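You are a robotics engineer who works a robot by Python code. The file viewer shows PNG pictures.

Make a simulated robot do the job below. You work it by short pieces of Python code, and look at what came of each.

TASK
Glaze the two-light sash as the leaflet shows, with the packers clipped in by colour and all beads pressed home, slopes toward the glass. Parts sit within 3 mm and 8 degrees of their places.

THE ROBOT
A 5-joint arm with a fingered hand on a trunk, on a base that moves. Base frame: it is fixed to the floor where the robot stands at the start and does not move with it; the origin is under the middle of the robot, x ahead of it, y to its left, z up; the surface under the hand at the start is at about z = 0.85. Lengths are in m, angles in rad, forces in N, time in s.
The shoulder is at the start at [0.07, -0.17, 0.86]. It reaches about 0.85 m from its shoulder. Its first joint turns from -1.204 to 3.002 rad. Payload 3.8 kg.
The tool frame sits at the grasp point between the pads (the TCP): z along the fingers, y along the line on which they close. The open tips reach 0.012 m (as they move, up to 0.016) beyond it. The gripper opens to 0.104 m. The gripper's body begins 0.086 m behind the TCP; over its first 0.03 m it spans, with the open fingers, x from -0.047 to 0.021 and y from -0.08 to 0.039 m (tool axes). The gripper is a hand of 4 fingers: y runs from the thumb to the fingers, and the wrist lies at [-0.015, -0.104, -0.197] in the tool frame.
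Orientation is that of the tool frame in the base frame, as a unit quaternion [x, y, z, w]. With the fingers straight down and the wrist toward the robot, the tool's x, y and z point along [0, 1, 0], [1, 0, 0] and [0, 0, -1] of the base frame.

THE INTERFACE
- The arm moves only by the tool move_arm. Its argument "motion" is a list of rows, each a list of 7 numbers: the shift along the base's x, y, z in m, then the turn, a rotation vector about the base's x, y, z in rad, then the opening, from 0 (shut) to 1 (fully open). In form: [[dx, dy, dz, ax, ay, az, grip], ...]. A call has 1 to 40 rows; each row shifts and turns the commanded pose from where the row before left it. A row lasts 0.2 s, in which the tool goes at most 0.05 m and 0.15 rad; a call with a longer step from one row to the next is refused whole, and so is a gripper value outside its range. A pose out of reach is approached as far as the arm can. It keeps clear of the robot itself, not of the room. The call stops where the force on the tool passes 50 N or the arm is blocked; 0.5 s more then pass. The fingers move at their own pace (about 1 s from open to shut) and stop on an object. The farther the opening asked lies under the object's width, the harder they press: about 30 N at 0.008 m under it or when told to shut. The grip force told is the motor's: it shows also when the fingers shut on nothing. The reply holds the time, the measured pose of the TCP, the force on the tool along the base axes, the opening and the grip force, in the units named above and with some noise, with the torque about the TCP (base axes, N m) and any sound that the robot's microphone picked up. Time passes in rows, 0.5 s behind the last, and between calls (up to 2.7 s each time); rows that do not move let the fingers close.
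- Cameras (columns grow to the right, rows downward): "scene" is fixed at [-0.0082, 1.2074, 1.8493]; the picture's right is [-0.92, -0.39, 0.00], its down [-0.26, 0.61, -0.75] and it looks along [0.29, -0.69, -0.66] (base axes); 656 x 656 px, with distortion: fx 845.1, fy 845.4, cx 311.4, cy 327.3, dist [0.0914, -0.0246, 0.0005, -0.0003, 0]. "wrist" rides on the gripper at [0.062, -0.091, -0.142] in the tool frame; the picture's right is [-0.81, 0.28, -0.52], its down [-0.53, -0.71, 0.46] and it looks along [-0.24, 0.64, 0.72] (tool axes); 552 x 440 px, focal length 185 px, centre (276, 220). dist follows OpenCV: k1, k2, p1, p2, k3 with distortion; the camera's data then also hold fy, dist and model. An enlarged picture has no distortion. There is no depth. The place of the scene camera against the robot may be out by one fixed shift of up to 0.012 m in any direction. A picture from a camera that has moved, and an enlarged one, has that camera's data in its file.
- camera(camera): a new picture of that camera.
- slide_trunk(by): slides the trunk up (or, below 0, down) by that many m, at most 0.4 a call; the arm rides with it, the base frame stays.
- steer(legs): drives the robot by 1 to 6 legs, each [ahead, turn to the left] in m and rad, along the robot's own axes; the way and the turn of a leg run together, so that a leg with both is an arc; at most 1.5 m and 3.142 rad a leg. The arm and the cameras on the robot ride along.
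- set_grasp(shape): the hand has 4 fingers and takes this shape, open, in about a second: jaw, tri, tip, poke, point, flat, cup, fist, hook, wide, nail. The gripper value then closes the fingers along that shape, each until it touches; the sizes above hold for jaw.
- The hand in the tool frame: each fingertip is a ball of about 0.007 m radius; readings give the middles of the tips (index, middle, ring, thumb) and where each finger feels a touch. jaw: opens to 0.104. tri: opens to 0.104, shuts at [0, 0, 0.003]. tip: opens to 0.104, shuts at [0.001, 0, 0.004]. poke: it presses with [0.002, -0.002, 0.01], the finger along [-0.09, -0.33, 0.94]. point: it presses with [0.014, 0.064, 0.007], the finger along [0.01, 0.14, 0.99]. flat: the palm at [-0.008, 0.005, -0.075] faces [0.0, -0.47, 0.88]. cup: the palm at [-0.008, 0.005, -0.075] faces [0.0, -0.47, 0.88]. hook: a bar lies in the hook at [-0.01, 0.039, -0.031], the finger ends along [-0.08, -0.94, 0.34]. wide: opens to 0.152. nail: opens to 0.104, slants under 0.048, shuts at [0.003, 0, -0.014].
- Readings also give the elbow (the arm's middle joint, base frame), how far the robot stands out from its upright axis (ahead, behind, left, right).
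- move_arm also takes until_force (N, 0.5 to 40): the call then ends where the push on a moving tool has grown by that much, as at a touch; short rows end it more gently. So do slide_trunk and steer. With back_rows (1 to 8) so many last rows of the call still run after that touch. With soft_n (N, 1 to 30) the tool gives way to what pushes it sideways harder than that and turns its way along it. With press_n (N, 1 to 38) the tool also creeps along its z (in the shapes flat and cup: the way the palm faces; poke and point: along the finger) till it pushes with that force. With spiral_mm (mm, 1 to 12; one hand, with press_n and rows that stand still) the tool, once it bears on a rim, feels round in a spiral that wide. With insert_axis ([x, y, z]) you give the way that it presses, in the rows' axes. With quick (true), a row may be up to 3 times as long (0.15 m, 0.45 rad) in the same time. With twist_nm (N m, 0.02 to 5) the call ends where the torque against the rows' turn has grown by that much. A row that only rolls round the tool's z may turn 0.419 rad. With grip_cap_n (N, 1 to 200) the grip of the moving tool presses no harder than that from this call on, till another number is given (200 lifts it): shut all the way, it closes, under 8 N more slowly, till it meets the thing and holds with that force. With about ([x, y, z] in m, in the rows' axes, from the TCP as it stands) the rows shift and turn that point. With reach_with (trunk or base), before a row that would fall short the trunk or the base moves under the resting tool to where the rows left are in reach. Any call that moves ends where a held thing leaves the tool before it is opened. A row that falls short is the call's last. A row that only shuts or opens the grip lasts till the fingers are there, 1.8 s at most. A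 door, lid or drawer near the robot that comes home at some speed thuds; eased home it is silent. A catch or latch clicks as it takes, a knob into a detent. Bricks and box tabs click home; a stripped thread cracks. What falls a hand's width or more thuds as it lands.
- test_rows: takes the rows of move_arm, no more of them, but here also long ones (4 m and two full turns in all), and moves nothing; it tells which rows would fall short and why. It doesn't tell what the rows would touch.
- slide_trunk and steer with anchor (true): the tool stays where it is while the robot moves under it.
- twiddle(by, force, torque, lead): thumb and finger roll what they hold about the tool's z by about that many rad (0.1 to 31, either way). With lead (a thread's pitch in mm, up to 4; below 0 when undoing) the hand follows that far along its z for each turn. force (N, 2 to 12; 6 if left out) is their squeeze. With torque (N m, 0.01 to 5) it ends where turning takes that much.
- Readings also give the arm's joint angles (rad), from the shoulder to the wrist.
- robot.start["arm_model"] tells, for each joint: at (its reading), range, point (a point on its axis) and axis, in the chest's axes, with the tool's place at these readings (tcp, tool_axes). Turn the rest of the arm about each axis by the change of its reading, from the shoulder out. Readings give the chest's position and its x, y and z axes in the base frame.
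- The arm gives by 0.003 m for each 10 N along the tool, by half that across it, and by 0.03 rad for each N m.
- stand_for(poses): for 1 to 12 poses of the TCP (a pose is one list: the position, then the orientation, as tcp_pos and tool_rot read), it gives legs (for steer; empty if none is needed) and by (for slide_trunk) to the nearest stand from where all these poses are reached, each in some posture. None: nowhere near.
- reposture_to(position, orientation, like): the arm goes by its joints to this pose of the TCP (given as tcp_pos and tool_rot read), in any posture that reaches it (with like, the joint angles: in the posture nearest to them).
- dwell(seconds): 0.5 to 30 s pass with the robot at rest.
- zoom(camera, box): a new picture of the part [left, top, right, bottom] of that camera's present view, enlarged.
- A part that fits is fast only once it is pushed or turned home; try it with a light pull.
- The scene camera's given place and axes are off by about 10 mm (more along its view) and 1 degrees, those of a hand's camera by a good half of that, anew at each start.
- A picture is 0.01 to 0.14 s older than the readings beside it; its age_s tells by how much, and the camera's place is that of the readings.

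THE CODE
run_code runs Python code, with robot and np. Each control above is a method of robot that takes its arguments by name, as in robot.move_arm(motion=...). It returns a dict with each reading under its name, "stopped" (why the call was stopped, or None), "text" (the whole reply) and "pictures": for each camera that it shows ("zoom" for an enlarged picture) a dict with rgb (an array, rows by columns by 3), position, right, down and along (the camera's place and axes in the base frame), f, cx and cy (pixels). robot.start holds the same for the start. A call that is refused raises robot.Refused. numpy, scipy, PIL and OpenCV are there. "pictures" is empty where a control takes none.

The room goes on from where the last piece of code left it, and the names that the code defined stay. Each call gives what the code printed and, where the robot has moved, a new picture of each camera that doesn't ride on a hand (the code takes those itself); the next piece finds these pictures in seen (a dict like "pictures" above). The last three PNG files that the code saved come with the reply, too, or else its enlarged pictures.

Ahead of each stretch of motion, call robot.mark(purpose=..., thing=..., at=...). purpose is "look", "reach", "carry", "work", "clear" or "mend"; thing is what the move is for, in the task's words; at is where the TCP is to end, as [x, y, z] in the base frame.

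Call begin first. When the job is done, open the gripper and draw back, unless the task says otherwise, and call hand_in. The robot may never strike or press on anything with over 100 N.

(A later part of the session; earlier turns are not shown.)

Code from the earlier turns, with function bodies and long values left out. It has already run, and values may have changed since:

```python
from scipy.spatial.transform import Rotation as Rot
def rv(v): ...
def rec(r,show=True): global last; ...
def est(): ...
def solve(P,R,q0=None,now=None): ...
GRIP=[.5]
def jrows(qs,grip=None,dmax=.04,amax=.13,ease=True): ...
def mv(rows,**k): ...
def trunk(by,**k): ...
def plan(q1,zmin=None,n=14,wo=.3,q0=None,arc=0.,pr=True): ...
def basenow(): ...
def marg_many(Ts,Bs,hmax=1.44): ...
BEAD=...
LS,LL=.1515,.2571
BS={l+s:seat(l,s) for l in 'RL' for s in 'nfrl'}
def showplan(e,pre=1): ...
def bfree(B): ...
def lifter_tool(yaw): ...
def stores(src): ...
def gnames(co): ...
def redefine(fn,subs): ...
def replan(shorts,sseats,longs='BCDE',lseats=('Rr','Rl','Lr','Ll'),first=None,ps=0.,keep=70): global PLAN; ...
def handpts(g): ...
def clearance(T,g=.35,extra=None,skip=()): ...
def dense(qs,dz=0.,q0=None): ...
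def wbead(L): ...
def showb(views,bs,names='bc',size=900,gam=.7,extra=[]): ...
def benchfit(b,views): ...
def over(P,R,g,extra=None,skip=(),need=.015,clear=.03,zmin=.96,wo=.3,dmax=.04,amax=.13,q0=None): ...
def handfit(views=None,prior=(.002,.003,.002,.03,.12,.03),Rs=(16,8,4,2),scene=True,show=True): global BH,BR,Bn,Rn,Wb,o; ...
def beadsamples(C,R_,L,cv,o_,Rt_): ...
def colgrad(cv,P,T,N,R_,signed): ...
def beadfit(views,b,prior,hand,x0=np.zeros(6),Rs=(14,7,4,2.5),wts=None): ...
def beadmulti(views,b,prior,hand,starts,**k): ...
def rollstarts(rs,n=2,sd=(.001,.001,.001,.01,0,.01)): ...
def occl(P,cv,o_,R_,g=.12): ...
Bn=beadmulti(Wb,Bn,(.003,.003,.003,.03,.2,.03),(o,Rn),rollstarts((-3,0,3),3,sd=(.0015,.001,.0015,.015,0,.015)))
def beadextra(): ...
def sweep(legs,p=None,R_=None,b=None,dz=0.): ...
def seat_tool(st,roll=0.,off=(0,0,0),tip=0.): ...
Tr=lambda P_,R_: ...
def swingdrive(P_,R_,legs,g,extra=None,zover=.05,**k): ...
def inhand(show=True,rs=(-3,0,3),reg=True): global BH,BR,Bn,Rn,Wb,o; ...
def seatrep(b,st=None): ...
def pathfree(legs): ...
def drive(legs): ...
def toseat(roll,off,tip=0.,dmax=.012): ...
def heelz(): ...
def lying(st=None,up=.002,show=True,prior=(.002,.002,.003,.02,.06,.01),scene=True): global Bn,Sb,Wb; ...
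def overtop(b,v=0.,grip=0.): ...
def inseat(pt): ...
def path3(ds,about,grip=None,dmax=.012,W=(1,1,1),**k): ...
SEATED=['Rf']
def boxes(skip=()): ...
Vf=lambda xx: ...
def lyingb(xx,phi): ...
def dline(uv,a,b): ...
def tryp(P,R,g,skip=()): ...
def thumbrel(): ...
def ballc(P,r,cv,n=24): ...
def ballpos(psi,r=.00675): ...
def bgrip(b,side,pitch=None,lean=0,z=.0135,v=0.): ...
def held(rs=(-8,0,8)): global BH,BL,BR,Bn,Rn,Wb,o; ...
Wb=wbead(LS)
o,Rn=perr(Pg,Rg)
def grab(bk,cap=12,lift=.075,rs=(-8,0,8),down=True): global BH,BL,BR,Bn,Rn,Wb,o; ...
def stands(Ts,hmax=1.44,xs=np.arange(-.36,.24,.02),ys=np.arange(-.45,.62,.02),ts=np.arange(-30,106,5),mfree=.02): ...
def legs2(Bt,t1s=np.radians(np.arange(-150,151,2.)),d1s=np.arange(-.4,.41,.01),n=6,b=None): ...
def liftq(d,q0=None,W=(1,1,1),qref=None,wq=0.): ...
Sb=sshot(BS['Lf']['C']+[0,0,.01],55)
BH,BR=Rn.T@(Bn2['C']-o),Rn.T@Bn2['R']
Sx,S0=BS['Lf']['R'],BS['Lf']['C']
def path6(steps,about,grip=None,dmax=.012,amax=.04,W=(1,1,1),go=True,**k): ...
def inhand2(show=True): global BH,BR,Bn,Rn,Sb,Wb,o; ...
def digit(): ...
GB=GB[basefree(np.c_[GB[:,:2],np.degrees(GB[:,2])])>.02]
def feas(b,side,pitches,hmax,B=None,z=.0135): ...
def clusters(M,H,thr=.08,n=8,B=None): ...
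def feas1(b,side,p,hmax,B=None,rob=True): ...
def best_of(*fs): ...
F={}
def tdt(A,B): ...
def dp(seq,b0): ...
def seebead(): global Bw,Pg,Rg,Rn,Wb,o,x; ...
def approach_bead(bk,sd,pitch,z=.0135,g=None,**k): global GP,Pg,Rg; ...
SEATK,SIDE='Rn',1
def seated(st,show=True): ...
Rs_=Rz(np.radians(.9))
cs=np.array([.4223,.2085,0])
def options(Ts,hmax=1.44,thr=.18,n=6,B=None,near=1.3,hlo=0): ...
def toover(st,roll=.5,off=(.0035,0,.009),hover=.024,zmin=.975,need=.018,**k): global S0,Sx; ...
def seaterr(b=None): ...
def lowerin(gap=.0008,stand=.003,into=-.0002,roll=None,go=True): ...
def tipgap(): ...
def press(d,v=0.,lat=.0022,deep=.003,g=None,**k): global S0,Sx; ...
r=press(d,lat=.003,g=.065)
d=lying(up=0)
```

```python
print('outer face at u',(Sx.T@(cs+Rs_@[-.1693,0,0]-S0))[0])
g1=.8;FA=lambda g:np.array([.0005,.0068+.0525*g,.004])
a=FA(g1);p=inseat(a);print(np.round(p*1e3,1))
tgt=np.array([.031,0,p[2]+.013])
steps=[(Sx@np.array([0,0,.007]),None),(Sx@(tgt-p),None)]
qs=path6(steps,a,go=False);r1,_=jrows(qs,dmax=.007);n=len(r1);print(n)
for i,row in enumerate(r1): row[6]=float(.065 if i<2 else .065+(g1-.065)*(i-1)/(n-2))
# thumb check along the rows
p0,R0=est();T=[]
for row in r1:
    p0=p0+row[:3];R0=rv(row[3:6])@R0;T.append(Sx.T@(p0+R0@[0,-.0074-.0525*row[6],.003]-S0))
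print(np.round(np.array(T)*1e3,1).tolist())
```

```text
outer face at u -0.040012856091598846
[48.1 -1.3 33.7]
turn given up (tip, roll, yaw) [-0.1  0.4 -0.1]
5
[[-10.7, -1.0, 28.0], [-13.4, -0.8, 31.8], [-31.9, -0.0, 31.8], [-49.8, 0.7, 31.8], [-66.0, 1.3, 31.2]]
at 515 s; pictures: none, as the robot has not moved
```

```python
robot.mark(purpose='mend',thing='short bead',at=[float(t) for t in S0+Sx@[-.024,0,.008]])
r=mv(r1);print(r.get('heard'),r['fingertips'])
d=lying(up=-.001)
print('fingers',np.round(inseat(digit())*1e3,1),'thumb',np.round(inseat(np.array(last['fingertips'][3]))*1e3,1))
```

```text
t 516.1 tcp [0.2951, 0.0957, 0.9379] F [-0.8, 0.0, 7.2] w 0.0076 ff 0.1 chest 1.4098 {'stopped': 'stopped in row 1: the held thing left the tool; the commanded pose is now the measured one', 'touch': [None, [-0.0125, 0.0103, 0.0129], None, None], 'stops so far': 1, 'stopped in row 1': 'the held thing left the tool; the commanded pose is now the measured one'}
None [[0.009, 0.0117, 0.0043], [-0.0082, 0.0108, 0.0048], [-0.0248, -0.007, -0.0548], [-0.0006, -0.0113, 0.0027]]
reg pts 38 lines 207 rms 0.22 off mm [-1.2893  0.0957 -1.0608] mrad [ 1.5381 -1.605   2.0577]
score 93 of 197 (next [87, 63, 52, 50]) moved mm [3.  0.7 0.4] deg (tip, roll, yaw) [-0.2 -0.7  0.3] sd [0.07 0.1  0.14 0.13 0.32 0.07]
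bead at: off wall 3.7, along 0.6, up -0.7 mm; tip, roll, yaw [-0.2 -0.7  0.3] heel ends (off wall, up) [[4.1, -0.4], [3.3, -0.9]]
fingers [10.  -1.2 28.9] thumb [-12.5  -1.8  26.7]
at 516 s; pictures: scene, b.png, c.png, a.png
```

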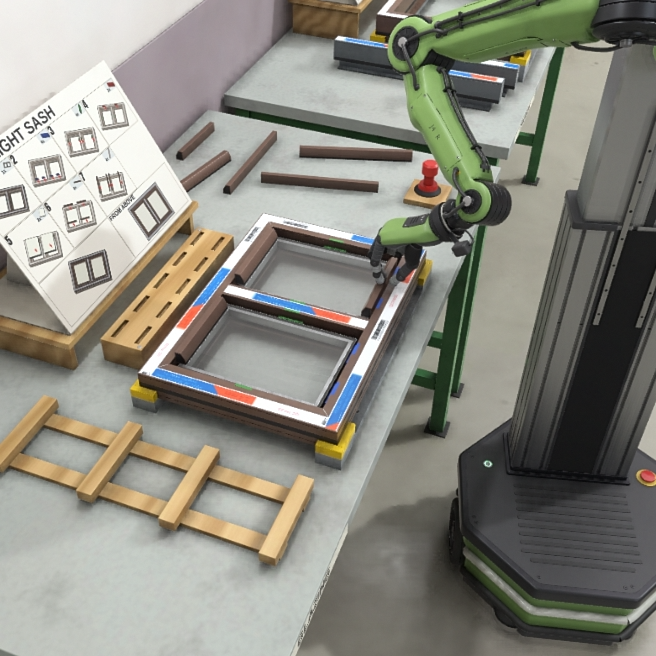

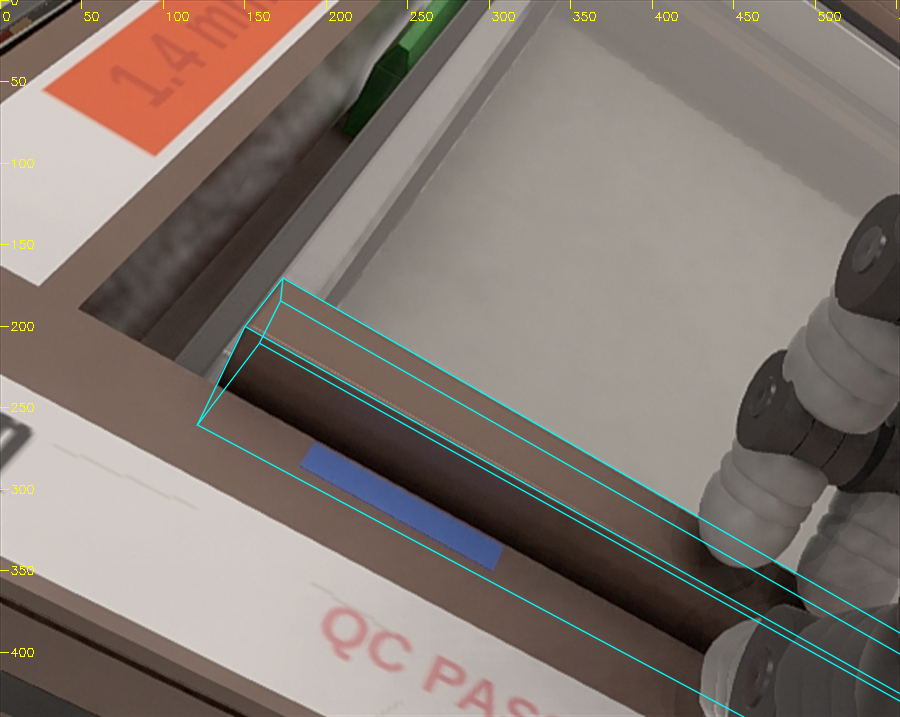

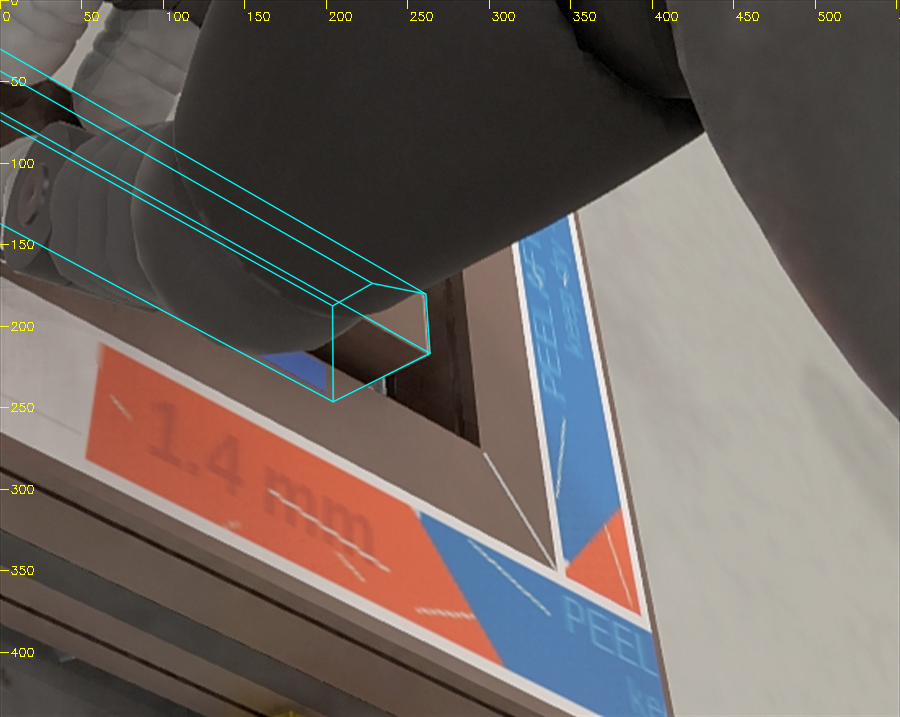

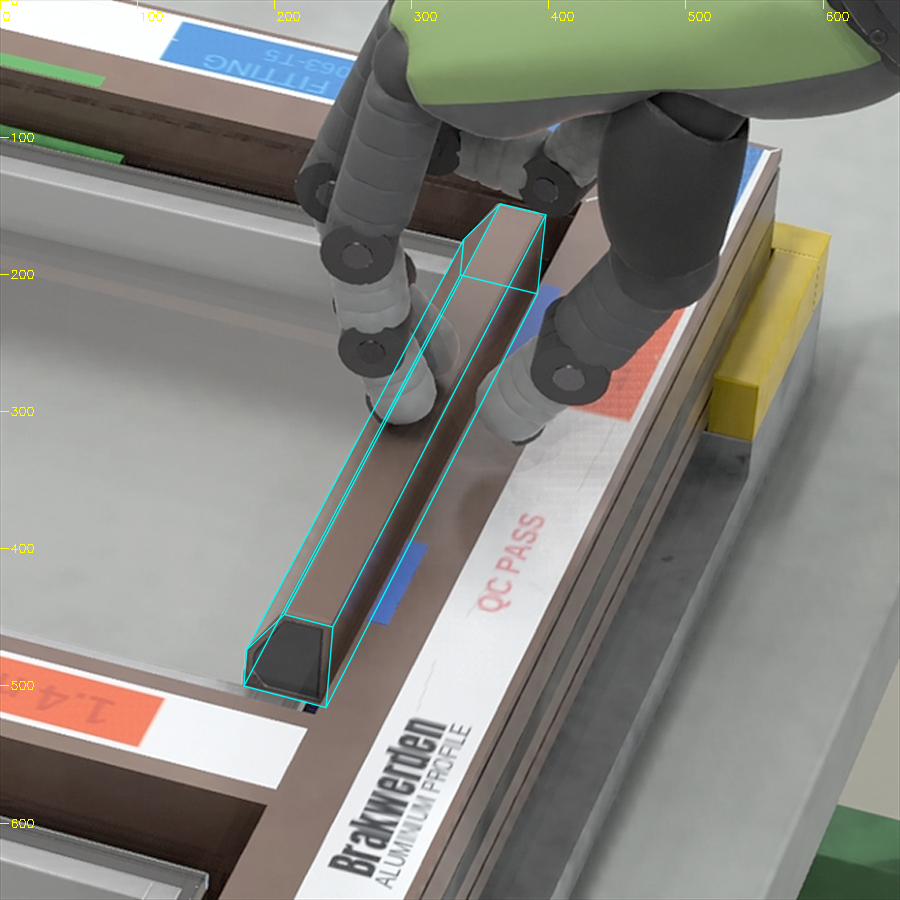

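```python
GRIP[0]=.065;p=inseat(a);print(np.round(p*1e3,1))
tgt=np.array([.033,0,p[2]+.010])
steps=[(Sx@np.array([0,0,.006]),None),(Sx@(tgt-p),None)]
qs=path6(steps,a,go=False);r1,_=jrows(qs,dmax=.006);n=len(r1);print(n)
for i,row in enumerate(r1): row[6]=float(.065 if i<2 else .065+(g1-.065)*(i-1)/(n-2))
r=mv(r1);print(r.get('heard'),r['fingertips']);assert r['stopped'] is None
d=lying(up=-.001,prior=(.004,.002,.002,.02,.04,.01))
print('fingers',np.round(inseat(digit())*1e3,1),'thumb',np.round(inseat(np.array(last['fingertips'][3]))*1e3,1))
```

```text
[46.8 -1.7 36.2]
turn given up (tip, roll, yaw) [-0.1  0.3 -0.1]
5
t 517.6 tcp [0.283, 0.0979, 0.9471] F [-0.2, -0.7, -0.8] w 0.0824 ff 0.0 chest 1.4113 {'stops so far': 1}
None [[0.0096, 0.0467, 0.0046], [-0.0082, 0.0483, 0.005], [-0.0248, -0.007, -0.0548], [0.0005, -0.0471, 0.0026]]
reg pts 37 lines 206 rms 0.17 off mm [-1.791   0.6194  0.4075] mrad [4.0063 0.5473 2.5211]
score 63 of 179 (next [48, 41, 41, 39]) moved mm [2.7 0.8 2.2] deg (tip, roll, yaw) [-0.2 -4.4 -0. ] sd [0.09 0.11 0.2  0.17 0.27 0.08]
bead at: off wall 4.3, along 0.7, up 0.6 mm; tip, roll, yaw [-0.2 -4.4 -0. ] heel ends (off wall, up) [[4.3, 0.9], [4.3, 0.3]]
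fingers [33.8  1.  42.9] thumb [-59.8   2.4  28.9]
at 518 s; pictures: scene, b.png, c.png, a.png
```

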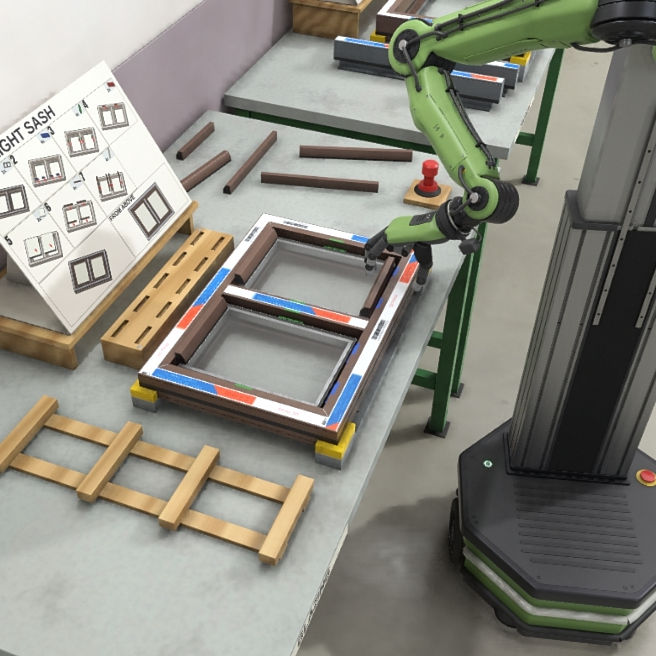

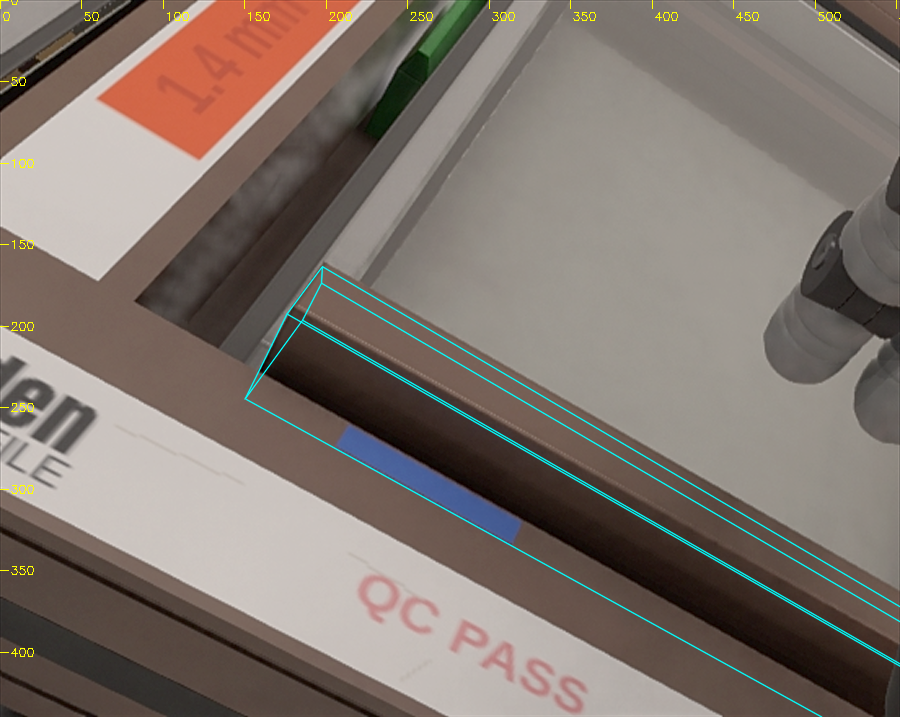

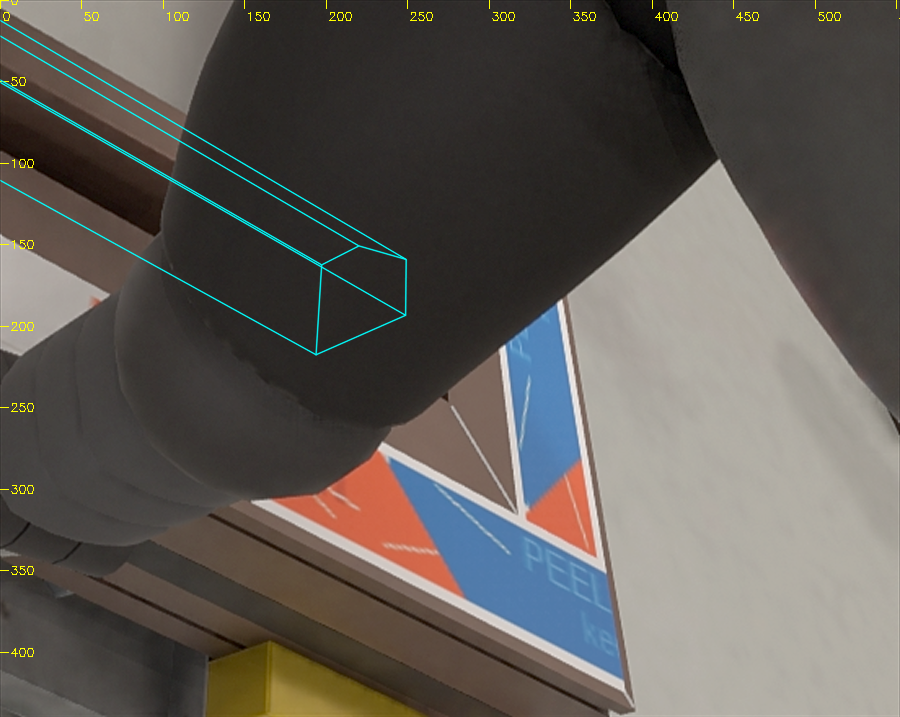

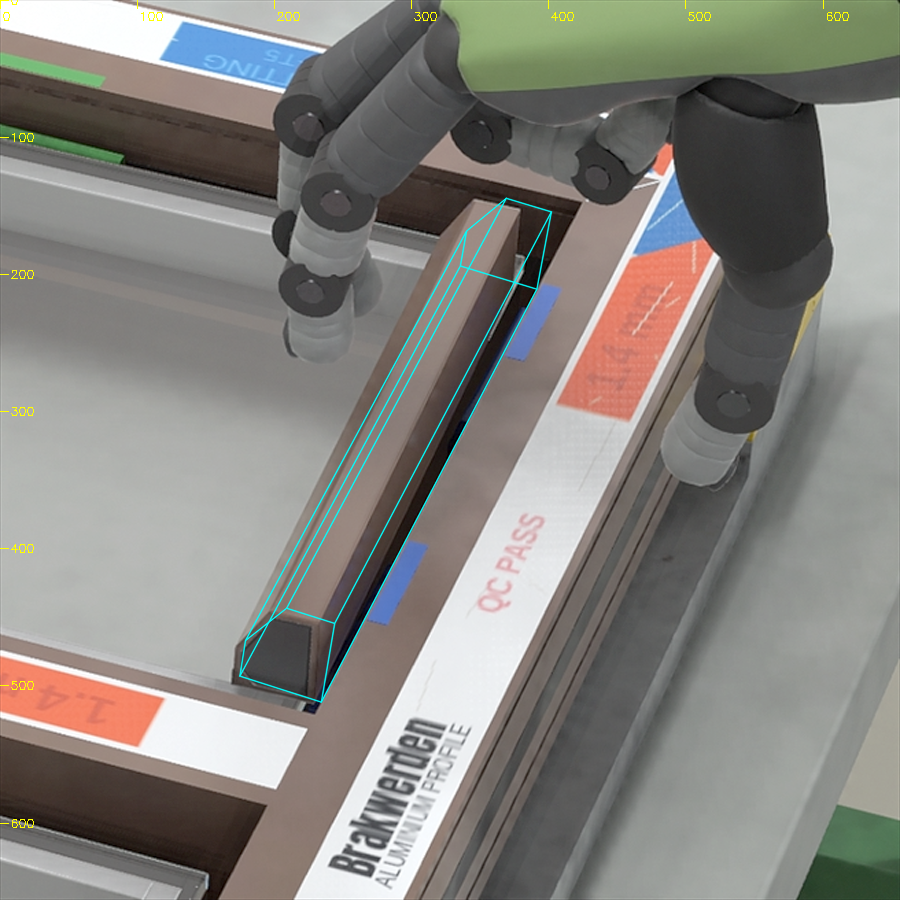

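```python
def refit(offs=(.003,.006,.009,.012),yaws=(-.04,0,.04),up=-.0008,show=True):
    global Bn
    s=BS[SEATK];b={'C':s['C']+s['R']@[0,0,up],'R':s['R'],'L':s['L']}
    Bn=beadmulti(Wb+[Sb],b,(.01,.003,.001,.005,.02,.05),(o,Rn),[np.array([u,0,0,0,0,y]) for u in offs for y in yaws],Rs=(12,7,4,2.5));d=seatrep(Bn)
    if show: showb(Wb[:1],[Bn]);showb([Sb],[Bn],'a')
    return d
d=refit()
```

```text
score 135 of 177 (next [134, 134, 134, 134]) moved mm [ 7.5  1.2 -0.1] deg (tip, roll, yaw) [ 0.2 -0.9  1.5] sd [0.07 0.08 0.12 0.12 0.25 0.07]
bead at: off wall 7.7, along 1.0, up -1.0 mm; tip, roll, yaw [ 0.2 -0.9  1.5] heel ends (off wall, up) [[9.7, -1.2], [5.7, -0.7]]
at 518 s; pictures: b.png, a.png
```

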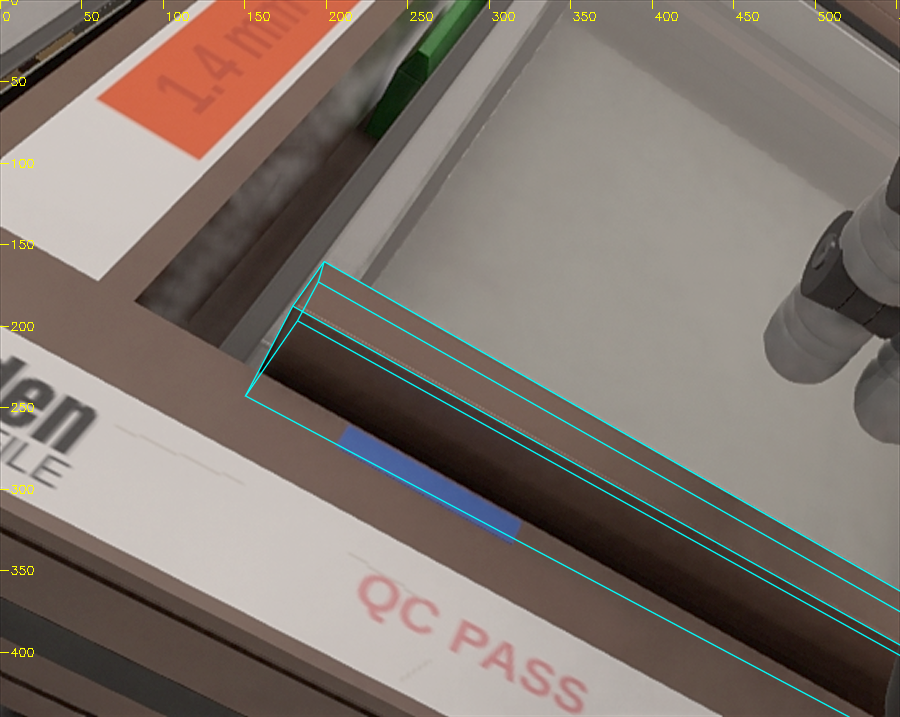

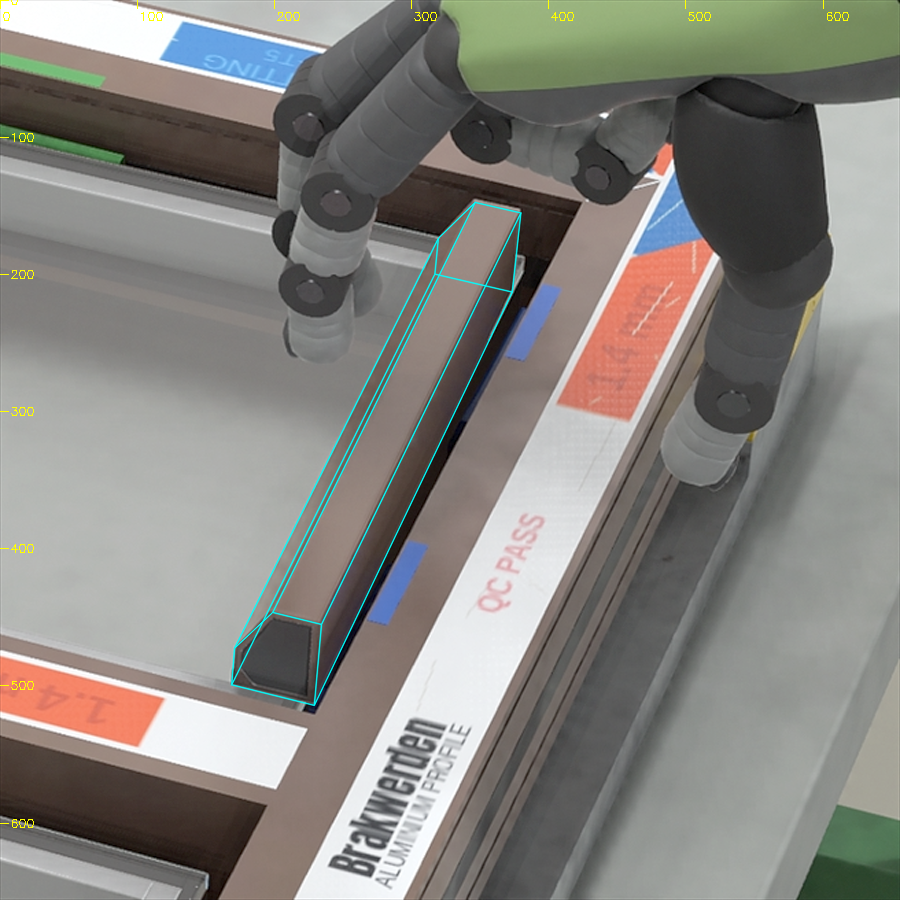

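```python
p=inseat(digit());r=trunk(.016-p[2]);p=inseat(digit());print(np.round(p*1e3,1),r.get('touch'))
robot.mark(purpose='work',thing='short bead',at=[float(t) for t in S0+Sx@[-.027,0,.011]])
W_=[[.029,0,.016],[.0208,0,.016],[.0195,0,.0142]]
r=path6([(Sx@(np.array(w)-p),None) for w in W_],digit(),dmax=.003,until_force=6)
print(r['stopped'],r.get('heard'),np.round(inseat(digit())*1e3,1))
d=lying(up=-.0005)
```

```text
t 518.6 tcp [0.2821, 0.0968, 0.9183] F [0.0, -0.2, -0.4] w 0.0856 ff 0.1 chest 1.3823 {'stops so far': 1}
[34.9  1.  19. ] None
turn given up (tip, roll, yaw) [-0.7  1.9 -0.6]
t 520.5 tcp [0.268, 0.0962, 0.9168] F [1.5, -0.2, 1.5] w 0.0858 ff 0.0 chest 1.3824 {'touch': [[0.0091, 0.0449, 0.0057], [-0.0091, 0.0451, 0.0061], None, None], 'stops so far': 1}
None None [20.8 -1.1 13.3]
reg pts 32 lines 187 rms 0.15 off mm [-1.337   0.535  -0.1641] mrad [-0.0419 -1.2581  0.8934]
score 103 of 149 (next [102, 102, 102, 102]) moved mm [-0.3  0.8 -1. ] deg (tip, roll, yaw) [ 0.   1.1 -0.1] sd [0.14 0.11 0.17 0.21 0.29 0.16]
bead at: off wall -0.1, along 0.9, up -1.3 mm; tip, roll, yaw [ 0.   1.1 -0.1] heel ends (off wall, up) [[-0.3, -1.4], [0.1, -1.3]]
at 521 s; pictures: scene, b.png, c.png, a.png
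```

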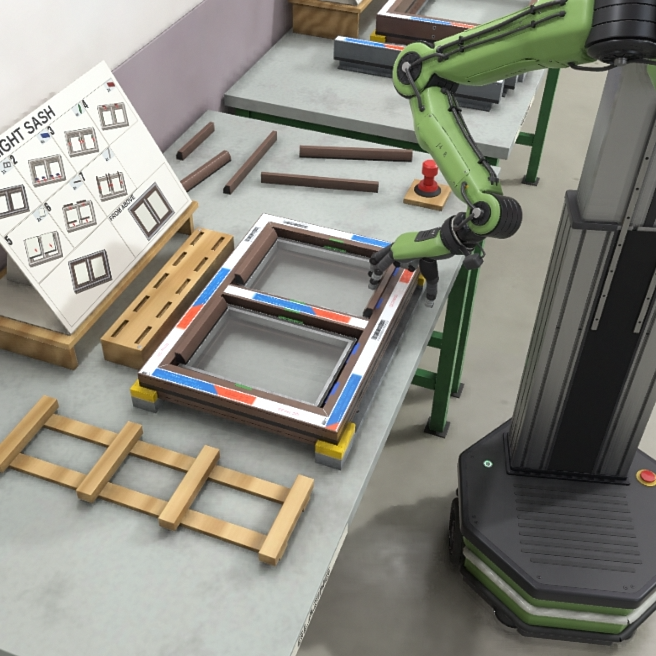

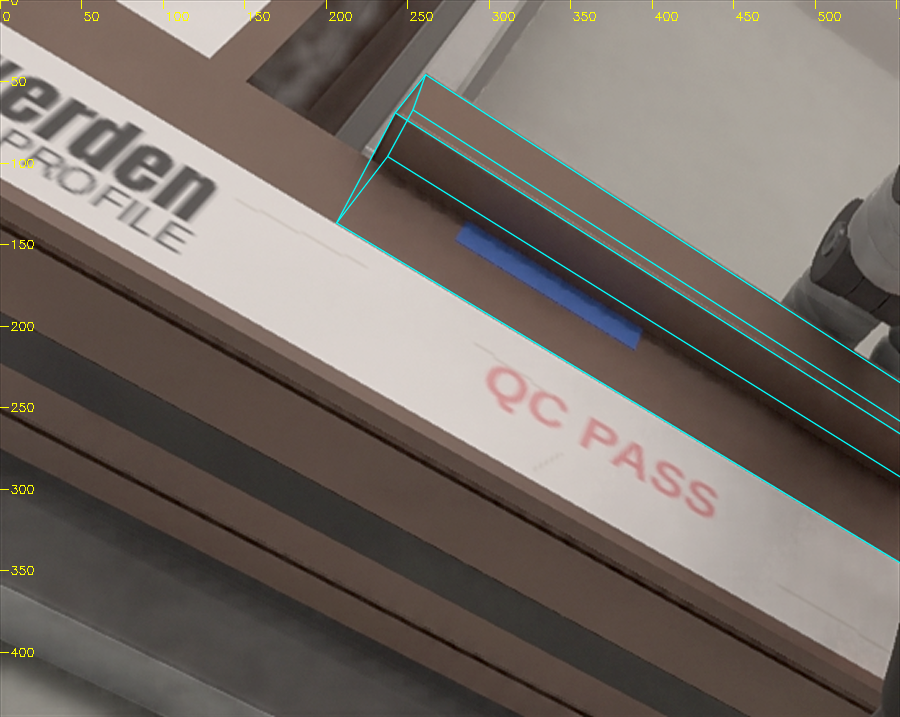

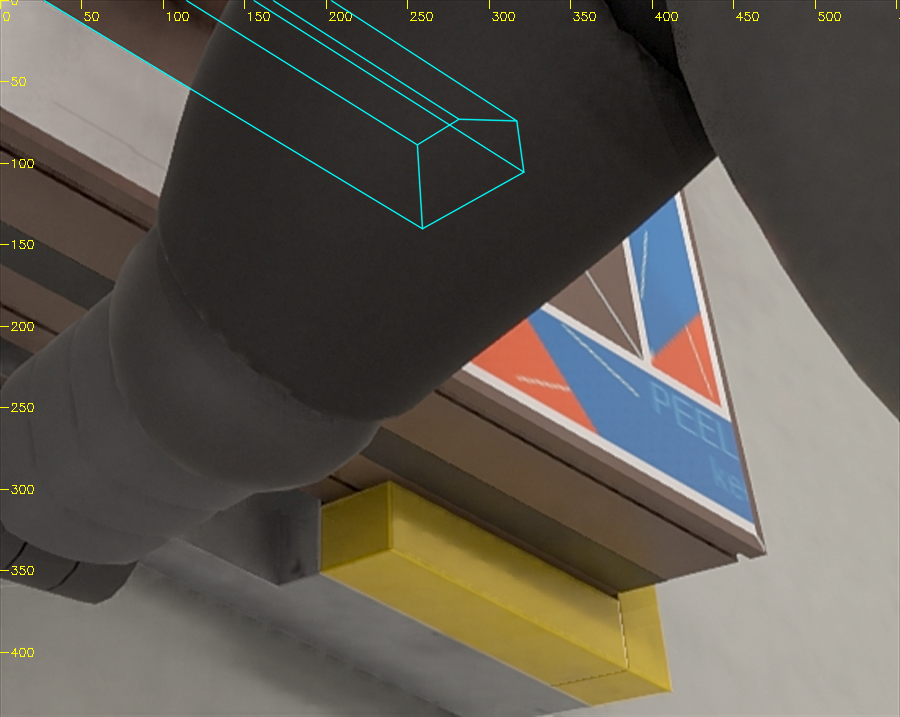

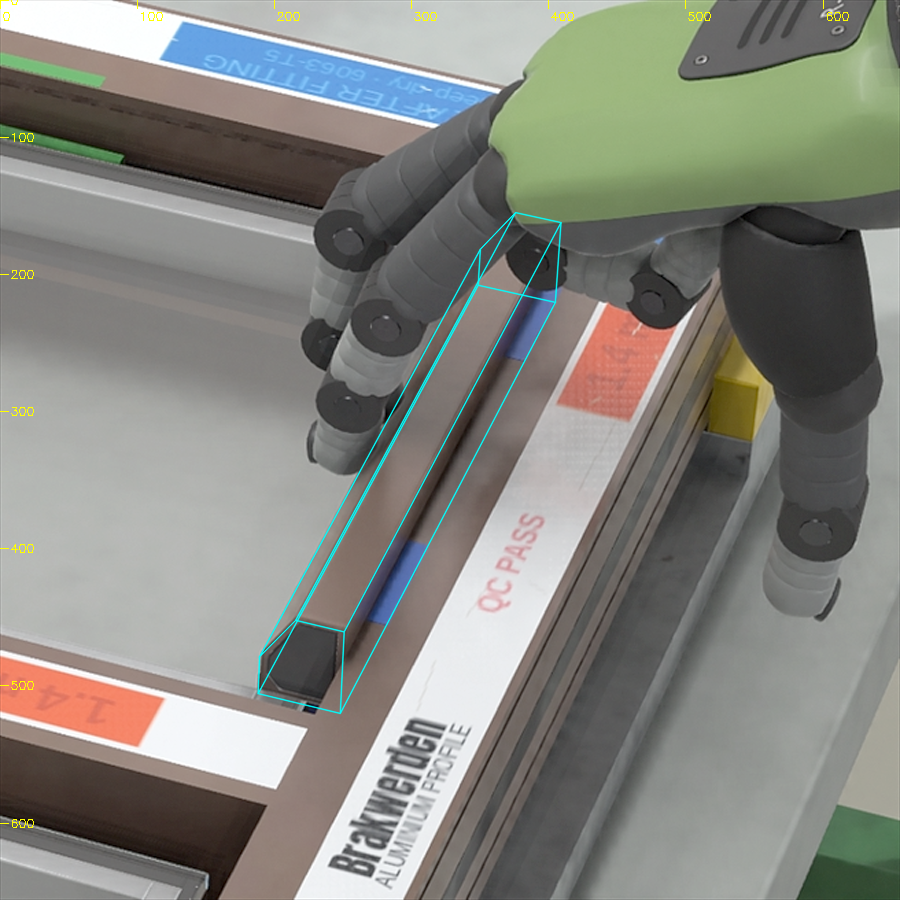

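```python
r=path6([(Sx@np.array([-.0018,0,-.0025]),None)],digit(),dmax=.002,until_force=6)
print(r['stopped'],r.get('heard'),np.round(inseat(digit())*1e3,1),r['fingertips'])
d=lying(up=-.0005)
```

```text
turn given up (tip, roll, yaw) [-0.1  0.4 -0.1]
t 521.4 tcp [0.2674, 0.096, 0.9137] F [4.2, 0.3, 4.8] w 0.0839 ff 0.1 chest 1.3821 {'touch': [[0.0087, 0.0448, 0.0053], [-0.0091, 0.0456, 0.0066], None, None], 'heard': 'snap', 'stops so far': 1}
None snap [22.8 -1.8 12.1] [[0.0092, 0.0508, 0.0037], [-0.0094, 0.0507, 0.0042], [-0.0248, -0.007, -0.0548], [-0.0005, -0.05, 0.0026]]
reg pts 32 lines 182 rms 0.13 off mm [-2.2155  0.522  -0.5579] mrad [ 1.221  -1.6216  0.9103]
score 86 of 145 (next [85, 85, 85, 85]) moved mm [-0.2 -0.  -0.8] deg (tip, roll, yaw) [-0.1  3.4 -0.2] sd [0.11 0.1  0.14 0.18 0.27 0.14]
bead at: off wall -0.5, along 0.0, up -0.8 mm; tip, roll, yaw [-0.1  3.4 -0.2] heel ends (off wall, up) [[-0.8, -0.7], [-0.2, -0.9]]
at 521 s; pictures: scene, b.png, c.png, a.png
```

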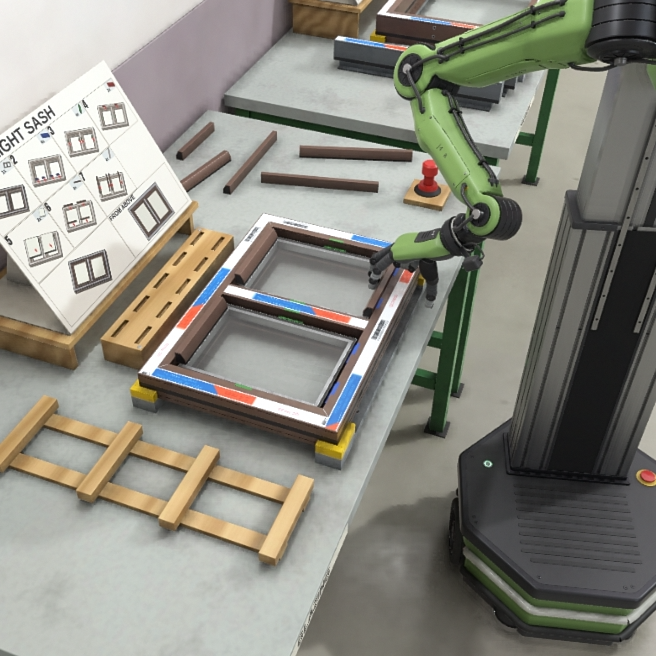

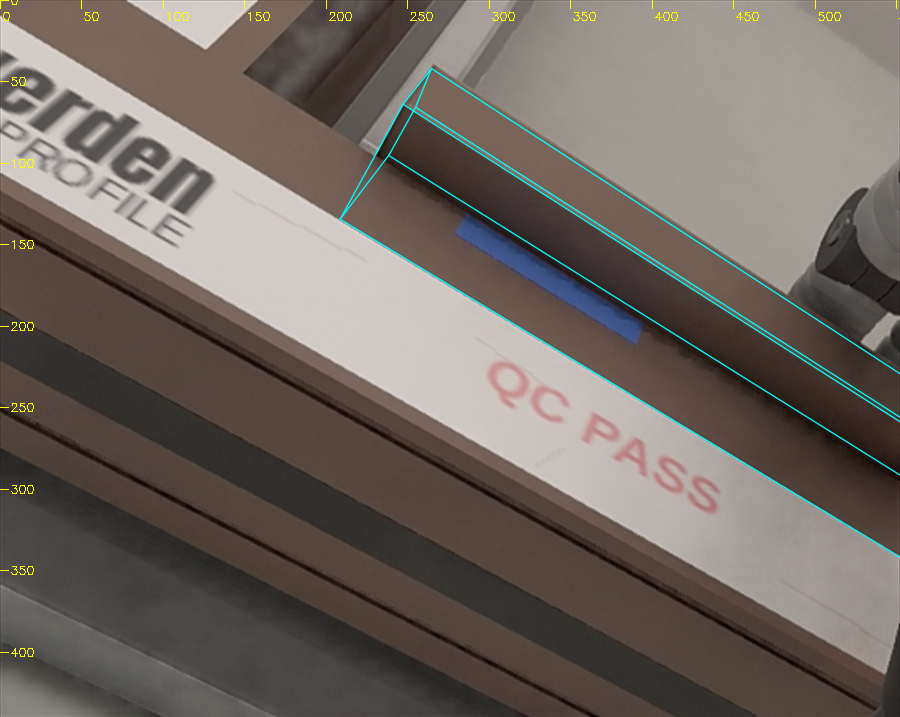

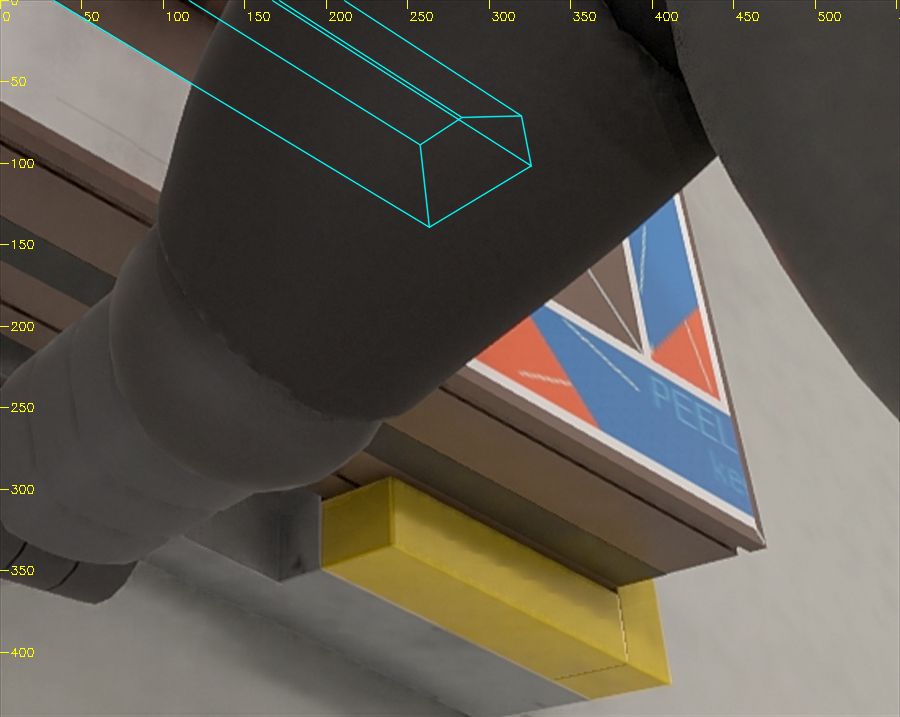

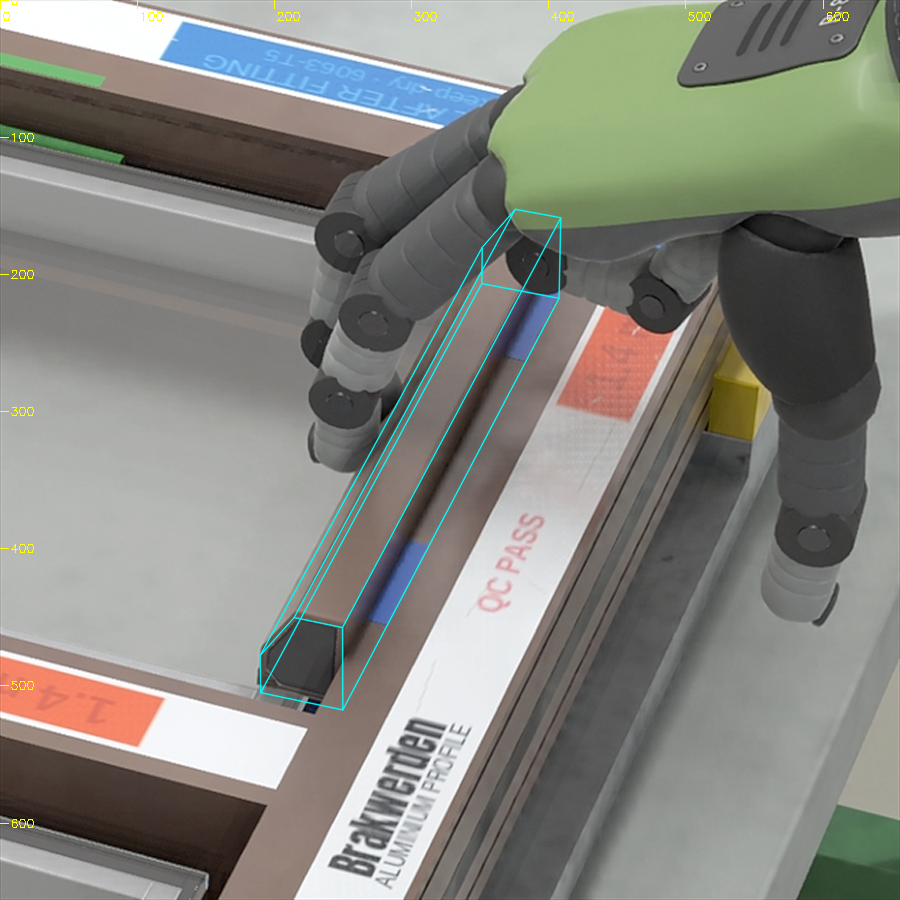

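```python
SEATED.append('Rn');SEATK,SIDE='Ln',1
for p in (10,12,14):
    P_,R_=bgrip(BEAD['A'],1,p,z=.015);print(p,clearance([(P_,R_)],.24,None,('beadA',)))
Ts=[bgrip(BEAD['A'],1,p,z=.015) for p in (11,12,13)]
options(Ts,hmax=1.40,thr=.15,n=10,near=1.6)
bA={'C':BEAD['A']['C'],'R':BEAD['A']['R'],'L':LS}
TsL=[bgrip({'C':BS['Ln']['C']+[0,0,.008],'R':BS['Ln']['R']},1,p,z=.015) for p in (11,13,15)]
m,h,q=marg_many(TsL,GB[F['Ln',1][0]>0]);BL_=GB[F['Ln',1][0]>0];ok=(m.min(1)>.15)&(np.ptp(h,axis=1)<.06);BLn=BL_[ok];mLn=m.min(1)[ok]
m,h,q=marg_many(Ts,GB[F['A',1][0]>-.1],hmax=1.40);BA=GB[F['A',1][0]>-.1];ok=(m.min(1)>.12)&(np.ptp(h,axis=1)<.06);BA,mA,hA=BA[ok],m.min(1)[ok],h[ok,1]
C_=tdt(np.array([basenow()]),BA)[0][:,None]+tdt(BA,BLn)+1.5*np.clip(.25-mA,0,None)[:,None]+1.5*np.clip(.25-mLn,0,None)
for k in np.argsort(C_.ravel())[:8]:
    i,j=np.unravel_index(k,C_.shape);print(np.round(BA[i]*[1,1,57.3],3),round(mA[i],2),round(hA[i],2),np.round(BLn[j]*[1,1,57.3],3),round(mLn[j],2),round(C_[i,j],2))
```

```text
10 {'bench': 0.004, 'wall': 0.019, 'beadB': 0.05}
12 {'bench': 0.003, 'wall': 0.022, 'beadB': 0.048}
14 {'bench': 0.002, 'wall': 0.024, 'beadB': 0.046}
[0.075 0.075] 47.5 m [0.17 0.17 0.21] h [1.13 1.14 1.14] [-55.  92.  26.  31. 130.] cost 0.85
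[0.075 0.075] 40.0 m [0.16 0.18 0.21] h [1.11 1.11 1.12] [-57. 102.  33.  27. 134.] cost 0.87
[0.075 0.05 ] 40.0 m [0.16 0.18 0.2 ] h [1.14 1.14 1.14] [-57. 102.  41.  19. 134.] cost 0.87
[0.075 0.05 ] 47.5 m [0.19 0.22 0.25] h [1.17 1.17 1.17] [-55.  92.  34.  22. 129.] cost 0.87
[0.1 0.1] 47.5 m [0.2  0.2  0.23] h [1.16 1.17 1.17] [-52.  87.  26.  30. 124.] cost 0.88
[0.1   0.075] 40.0 m [0.21 0.24 0.27] h [1.16 1.17 1.17] [-54.  97.  43.  18. 128.] cost 0.90
[0.1  0.05] 40.0 m [0.21 0.23 0.26] h [1.18 1.18 1.18] [-54.  98.  49.  12. 129.] cost 0.90
[0.1 0.1] 40.0 m [0.21 0.24 0.27] h [1.14 1.14 1.15] [-54.  97.  36.  25. 128.] cost 0.90
[0.1   0.075] 47.5 m [0.26 0.29 0.31] h [1.19 1.2  1.2 ] [-51.  86.  34.  22. 123.] cost 0.91
[0.075 0.025] 47.5 m [0.19 0.22 0.25] h [1.19 1.19 1.19] [-55.  92.  41.  16. 130.] cost 0.92
[ 0.1    0.075 47.503] 0.26 1.2 [ -0.2    -0.225 107.508] 0.26 1.94
[ 0.075  0.05  47.503] 0.19 1.17 [ -0.2    -0.225 107.508] 0.26 1.95
[ 0.1    0.075 47.503] 0.26 1.2 [ -0.175  -0.2   107.508] 0.22 1.96
[ 0.075  0.05  47.503] 0.19 1.17 [ -0.175  -0.2   107.508] 0.22 1.97
[ 0.1    0.1   40.003] 0.21 1.14 [ -0.225  -0.15  100.007] 0.26 1.98
[ 0.05   0.025 47.503] 0.13 1.14 [ -0.2    -0.225 107.508] 0.26 1.98
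[ 0.125  0.125 40.003] 0.26 1.17 [ -0.225  -0.15  100.007] 0.26 1.98
[ 0.1    0.075 40.003] 0.21 1.17 [ -0.2    -0.225 107.508] 0.26 1.99
at 521 s; pictures: none, as the robot has not moved
```

```python
robot.mark(purpose='clear',thing='short bead',at=[float(t) for t in est()[0]+[.008,0,.07]])
r=path6([(Sx@np.array([.005,0,.004]),None),(Sx@np.array([.008,0,.012]),None)],digit(),dmax=.008);print(r['stopped'],r.get('heard'))
seated('Rn')
Bt=[.10,.075,np.radians(47.5)]
L2_=legs2(Bt,n=4)
for c_,L,m in L2_: print(c_,[(round(d,3),round(np.degrees(t))) for d,t in L],m,clearance(sweep(L,dz=.06),.8))
```

```text
turn given up (tip, roll, yaw) [ 0.6 -1.7  0.6]
t 522.5 tcp [0.273, 0.0959, 0.9237] F [-0.1, 0.3, 0.6] w 0.0836 ff 0.0 chest 1.3824 {'stops so far': 1}
None None
score 74 of 143 (next []) moved mm [ 0.5 -0.2  0.2] deg (tip, roll, yaw) [-0.   0.9 -0. ] sd [0.21 0.76 0.63 0.18 0.28 0.08]
bead at: off wall 0.2, along -0.2, up 0.3 mm; tip, roll, yaw [-0.   0.9 -0. ] heel ends (off wall, up) [[0.2, 0.4], [0.3, 0.2]]
0.674 [(0.0, -64), (0.305, 5)] 0.039 {'lifter': 0.038, 'seatedRn': 0.043, 'sash': 0.046}
0.676 [(-0.01, -62), (0.313, 3)] 0.04 {'lifter': 0.039, 'seatedRn': 0.043, 'sash': 0.046}
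0.69 [(-0.02, -60), (0.321, 1)] 0.04 {'lifter': 0.038, 'seatedRn': 0.044, 'sash': 0.046}
0.72 [(-0.03, -58), (0.33, -2)] 0.04 {'lifter': 0.039, 'seatedRn': 0.044, 'sash': 0.046}
at 523 s; pictures: scene, a.png
```

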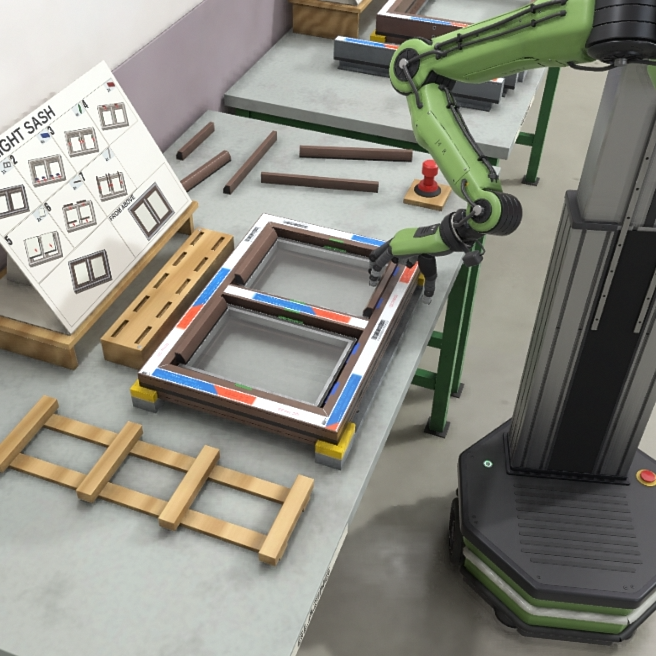

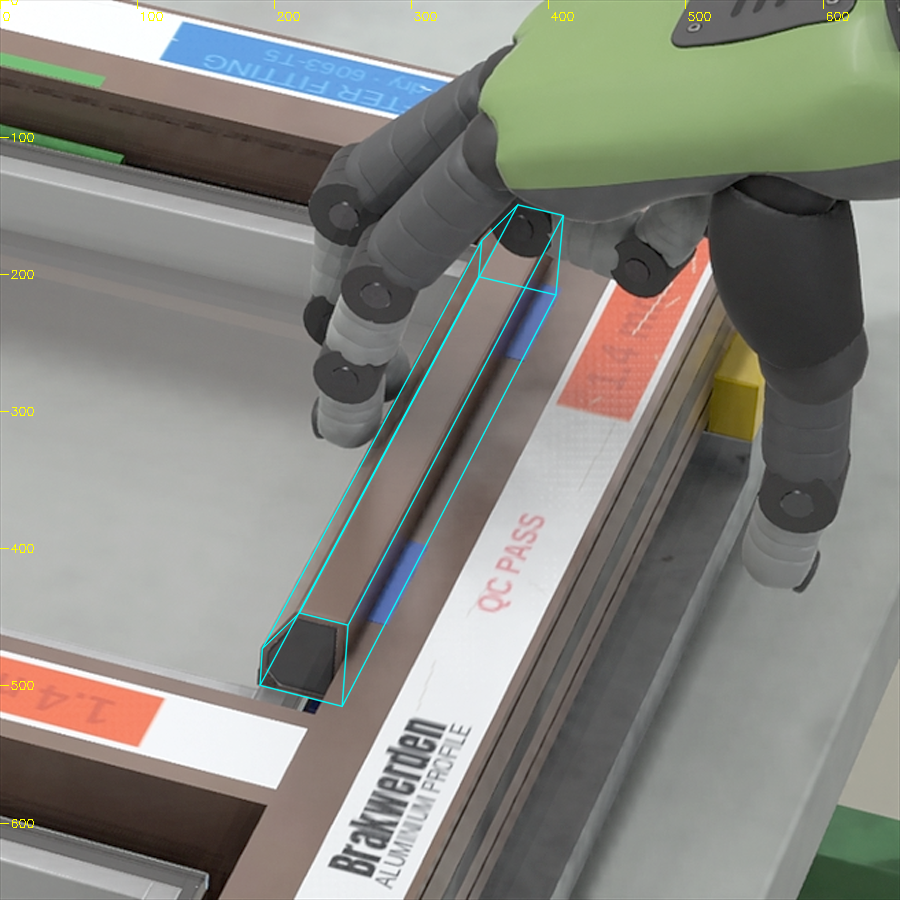

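```python
Pg,Rg=bgrip(BEAD['A'],1,12,z=.015);robot.mark(purpose='reach',thing='short bead',at=[float(v) for v in Pg])
trunk(.05);legs=L2_[0][1];drive(legs)
q,dh=solve(Pg,Rg);print(np.round(np.degrees(q)),dh)
qs=plan(q,zmin=.97);T=dense(qs);print(clearance(T,.6));print(np.round([t[0] for t in T][::4],3))
```

```text
t 523.7 tcp [0.2734, 0.0958, 0.9723] F [1.4, 0.1, -0.3] w 0.0845 ff 0.0 chest 1.4341 {'stops so far': 1}
t 528.7 tcp [0.5007, -0.1417, 0.9739] F [-0.4, 0.1, -0.4] w 0.0845 ff 0.0 chest 1.4328 {'stops so far': 1}
base [ 0.0979  0.0697 47.2493]
[-51.  87.  35.  21. 123.] -0.2454299658138454
plan: turn-off 8.2 deg, max tilt 18.4, zmin 0.970, step max 0.21 mean 0.16, side 0.029
{'wall': 0.001, 'beadC': 0.076, 'beadD': 0.078}
[[ 0.501 -0.143  0.973]
 [ 0.541 -0.16   0.97 ]
 [ 0.584 -0.174  0.97 ]
 [ 0.629 -0.188  0.97 ]
 [ 0.675 -0.202  0.969]
 [ 0.719 -0.217  0.969]
 [ 0.757 -0.235  0.97 ]
 [ 0.789 -0.256  0.974]
 [ 0.823 -0.277  0.991]
 [ 0.858 -0.296  1.027]
 [ 0.89  -0.312  1.081]]
at 529 s; pictures: scene
```

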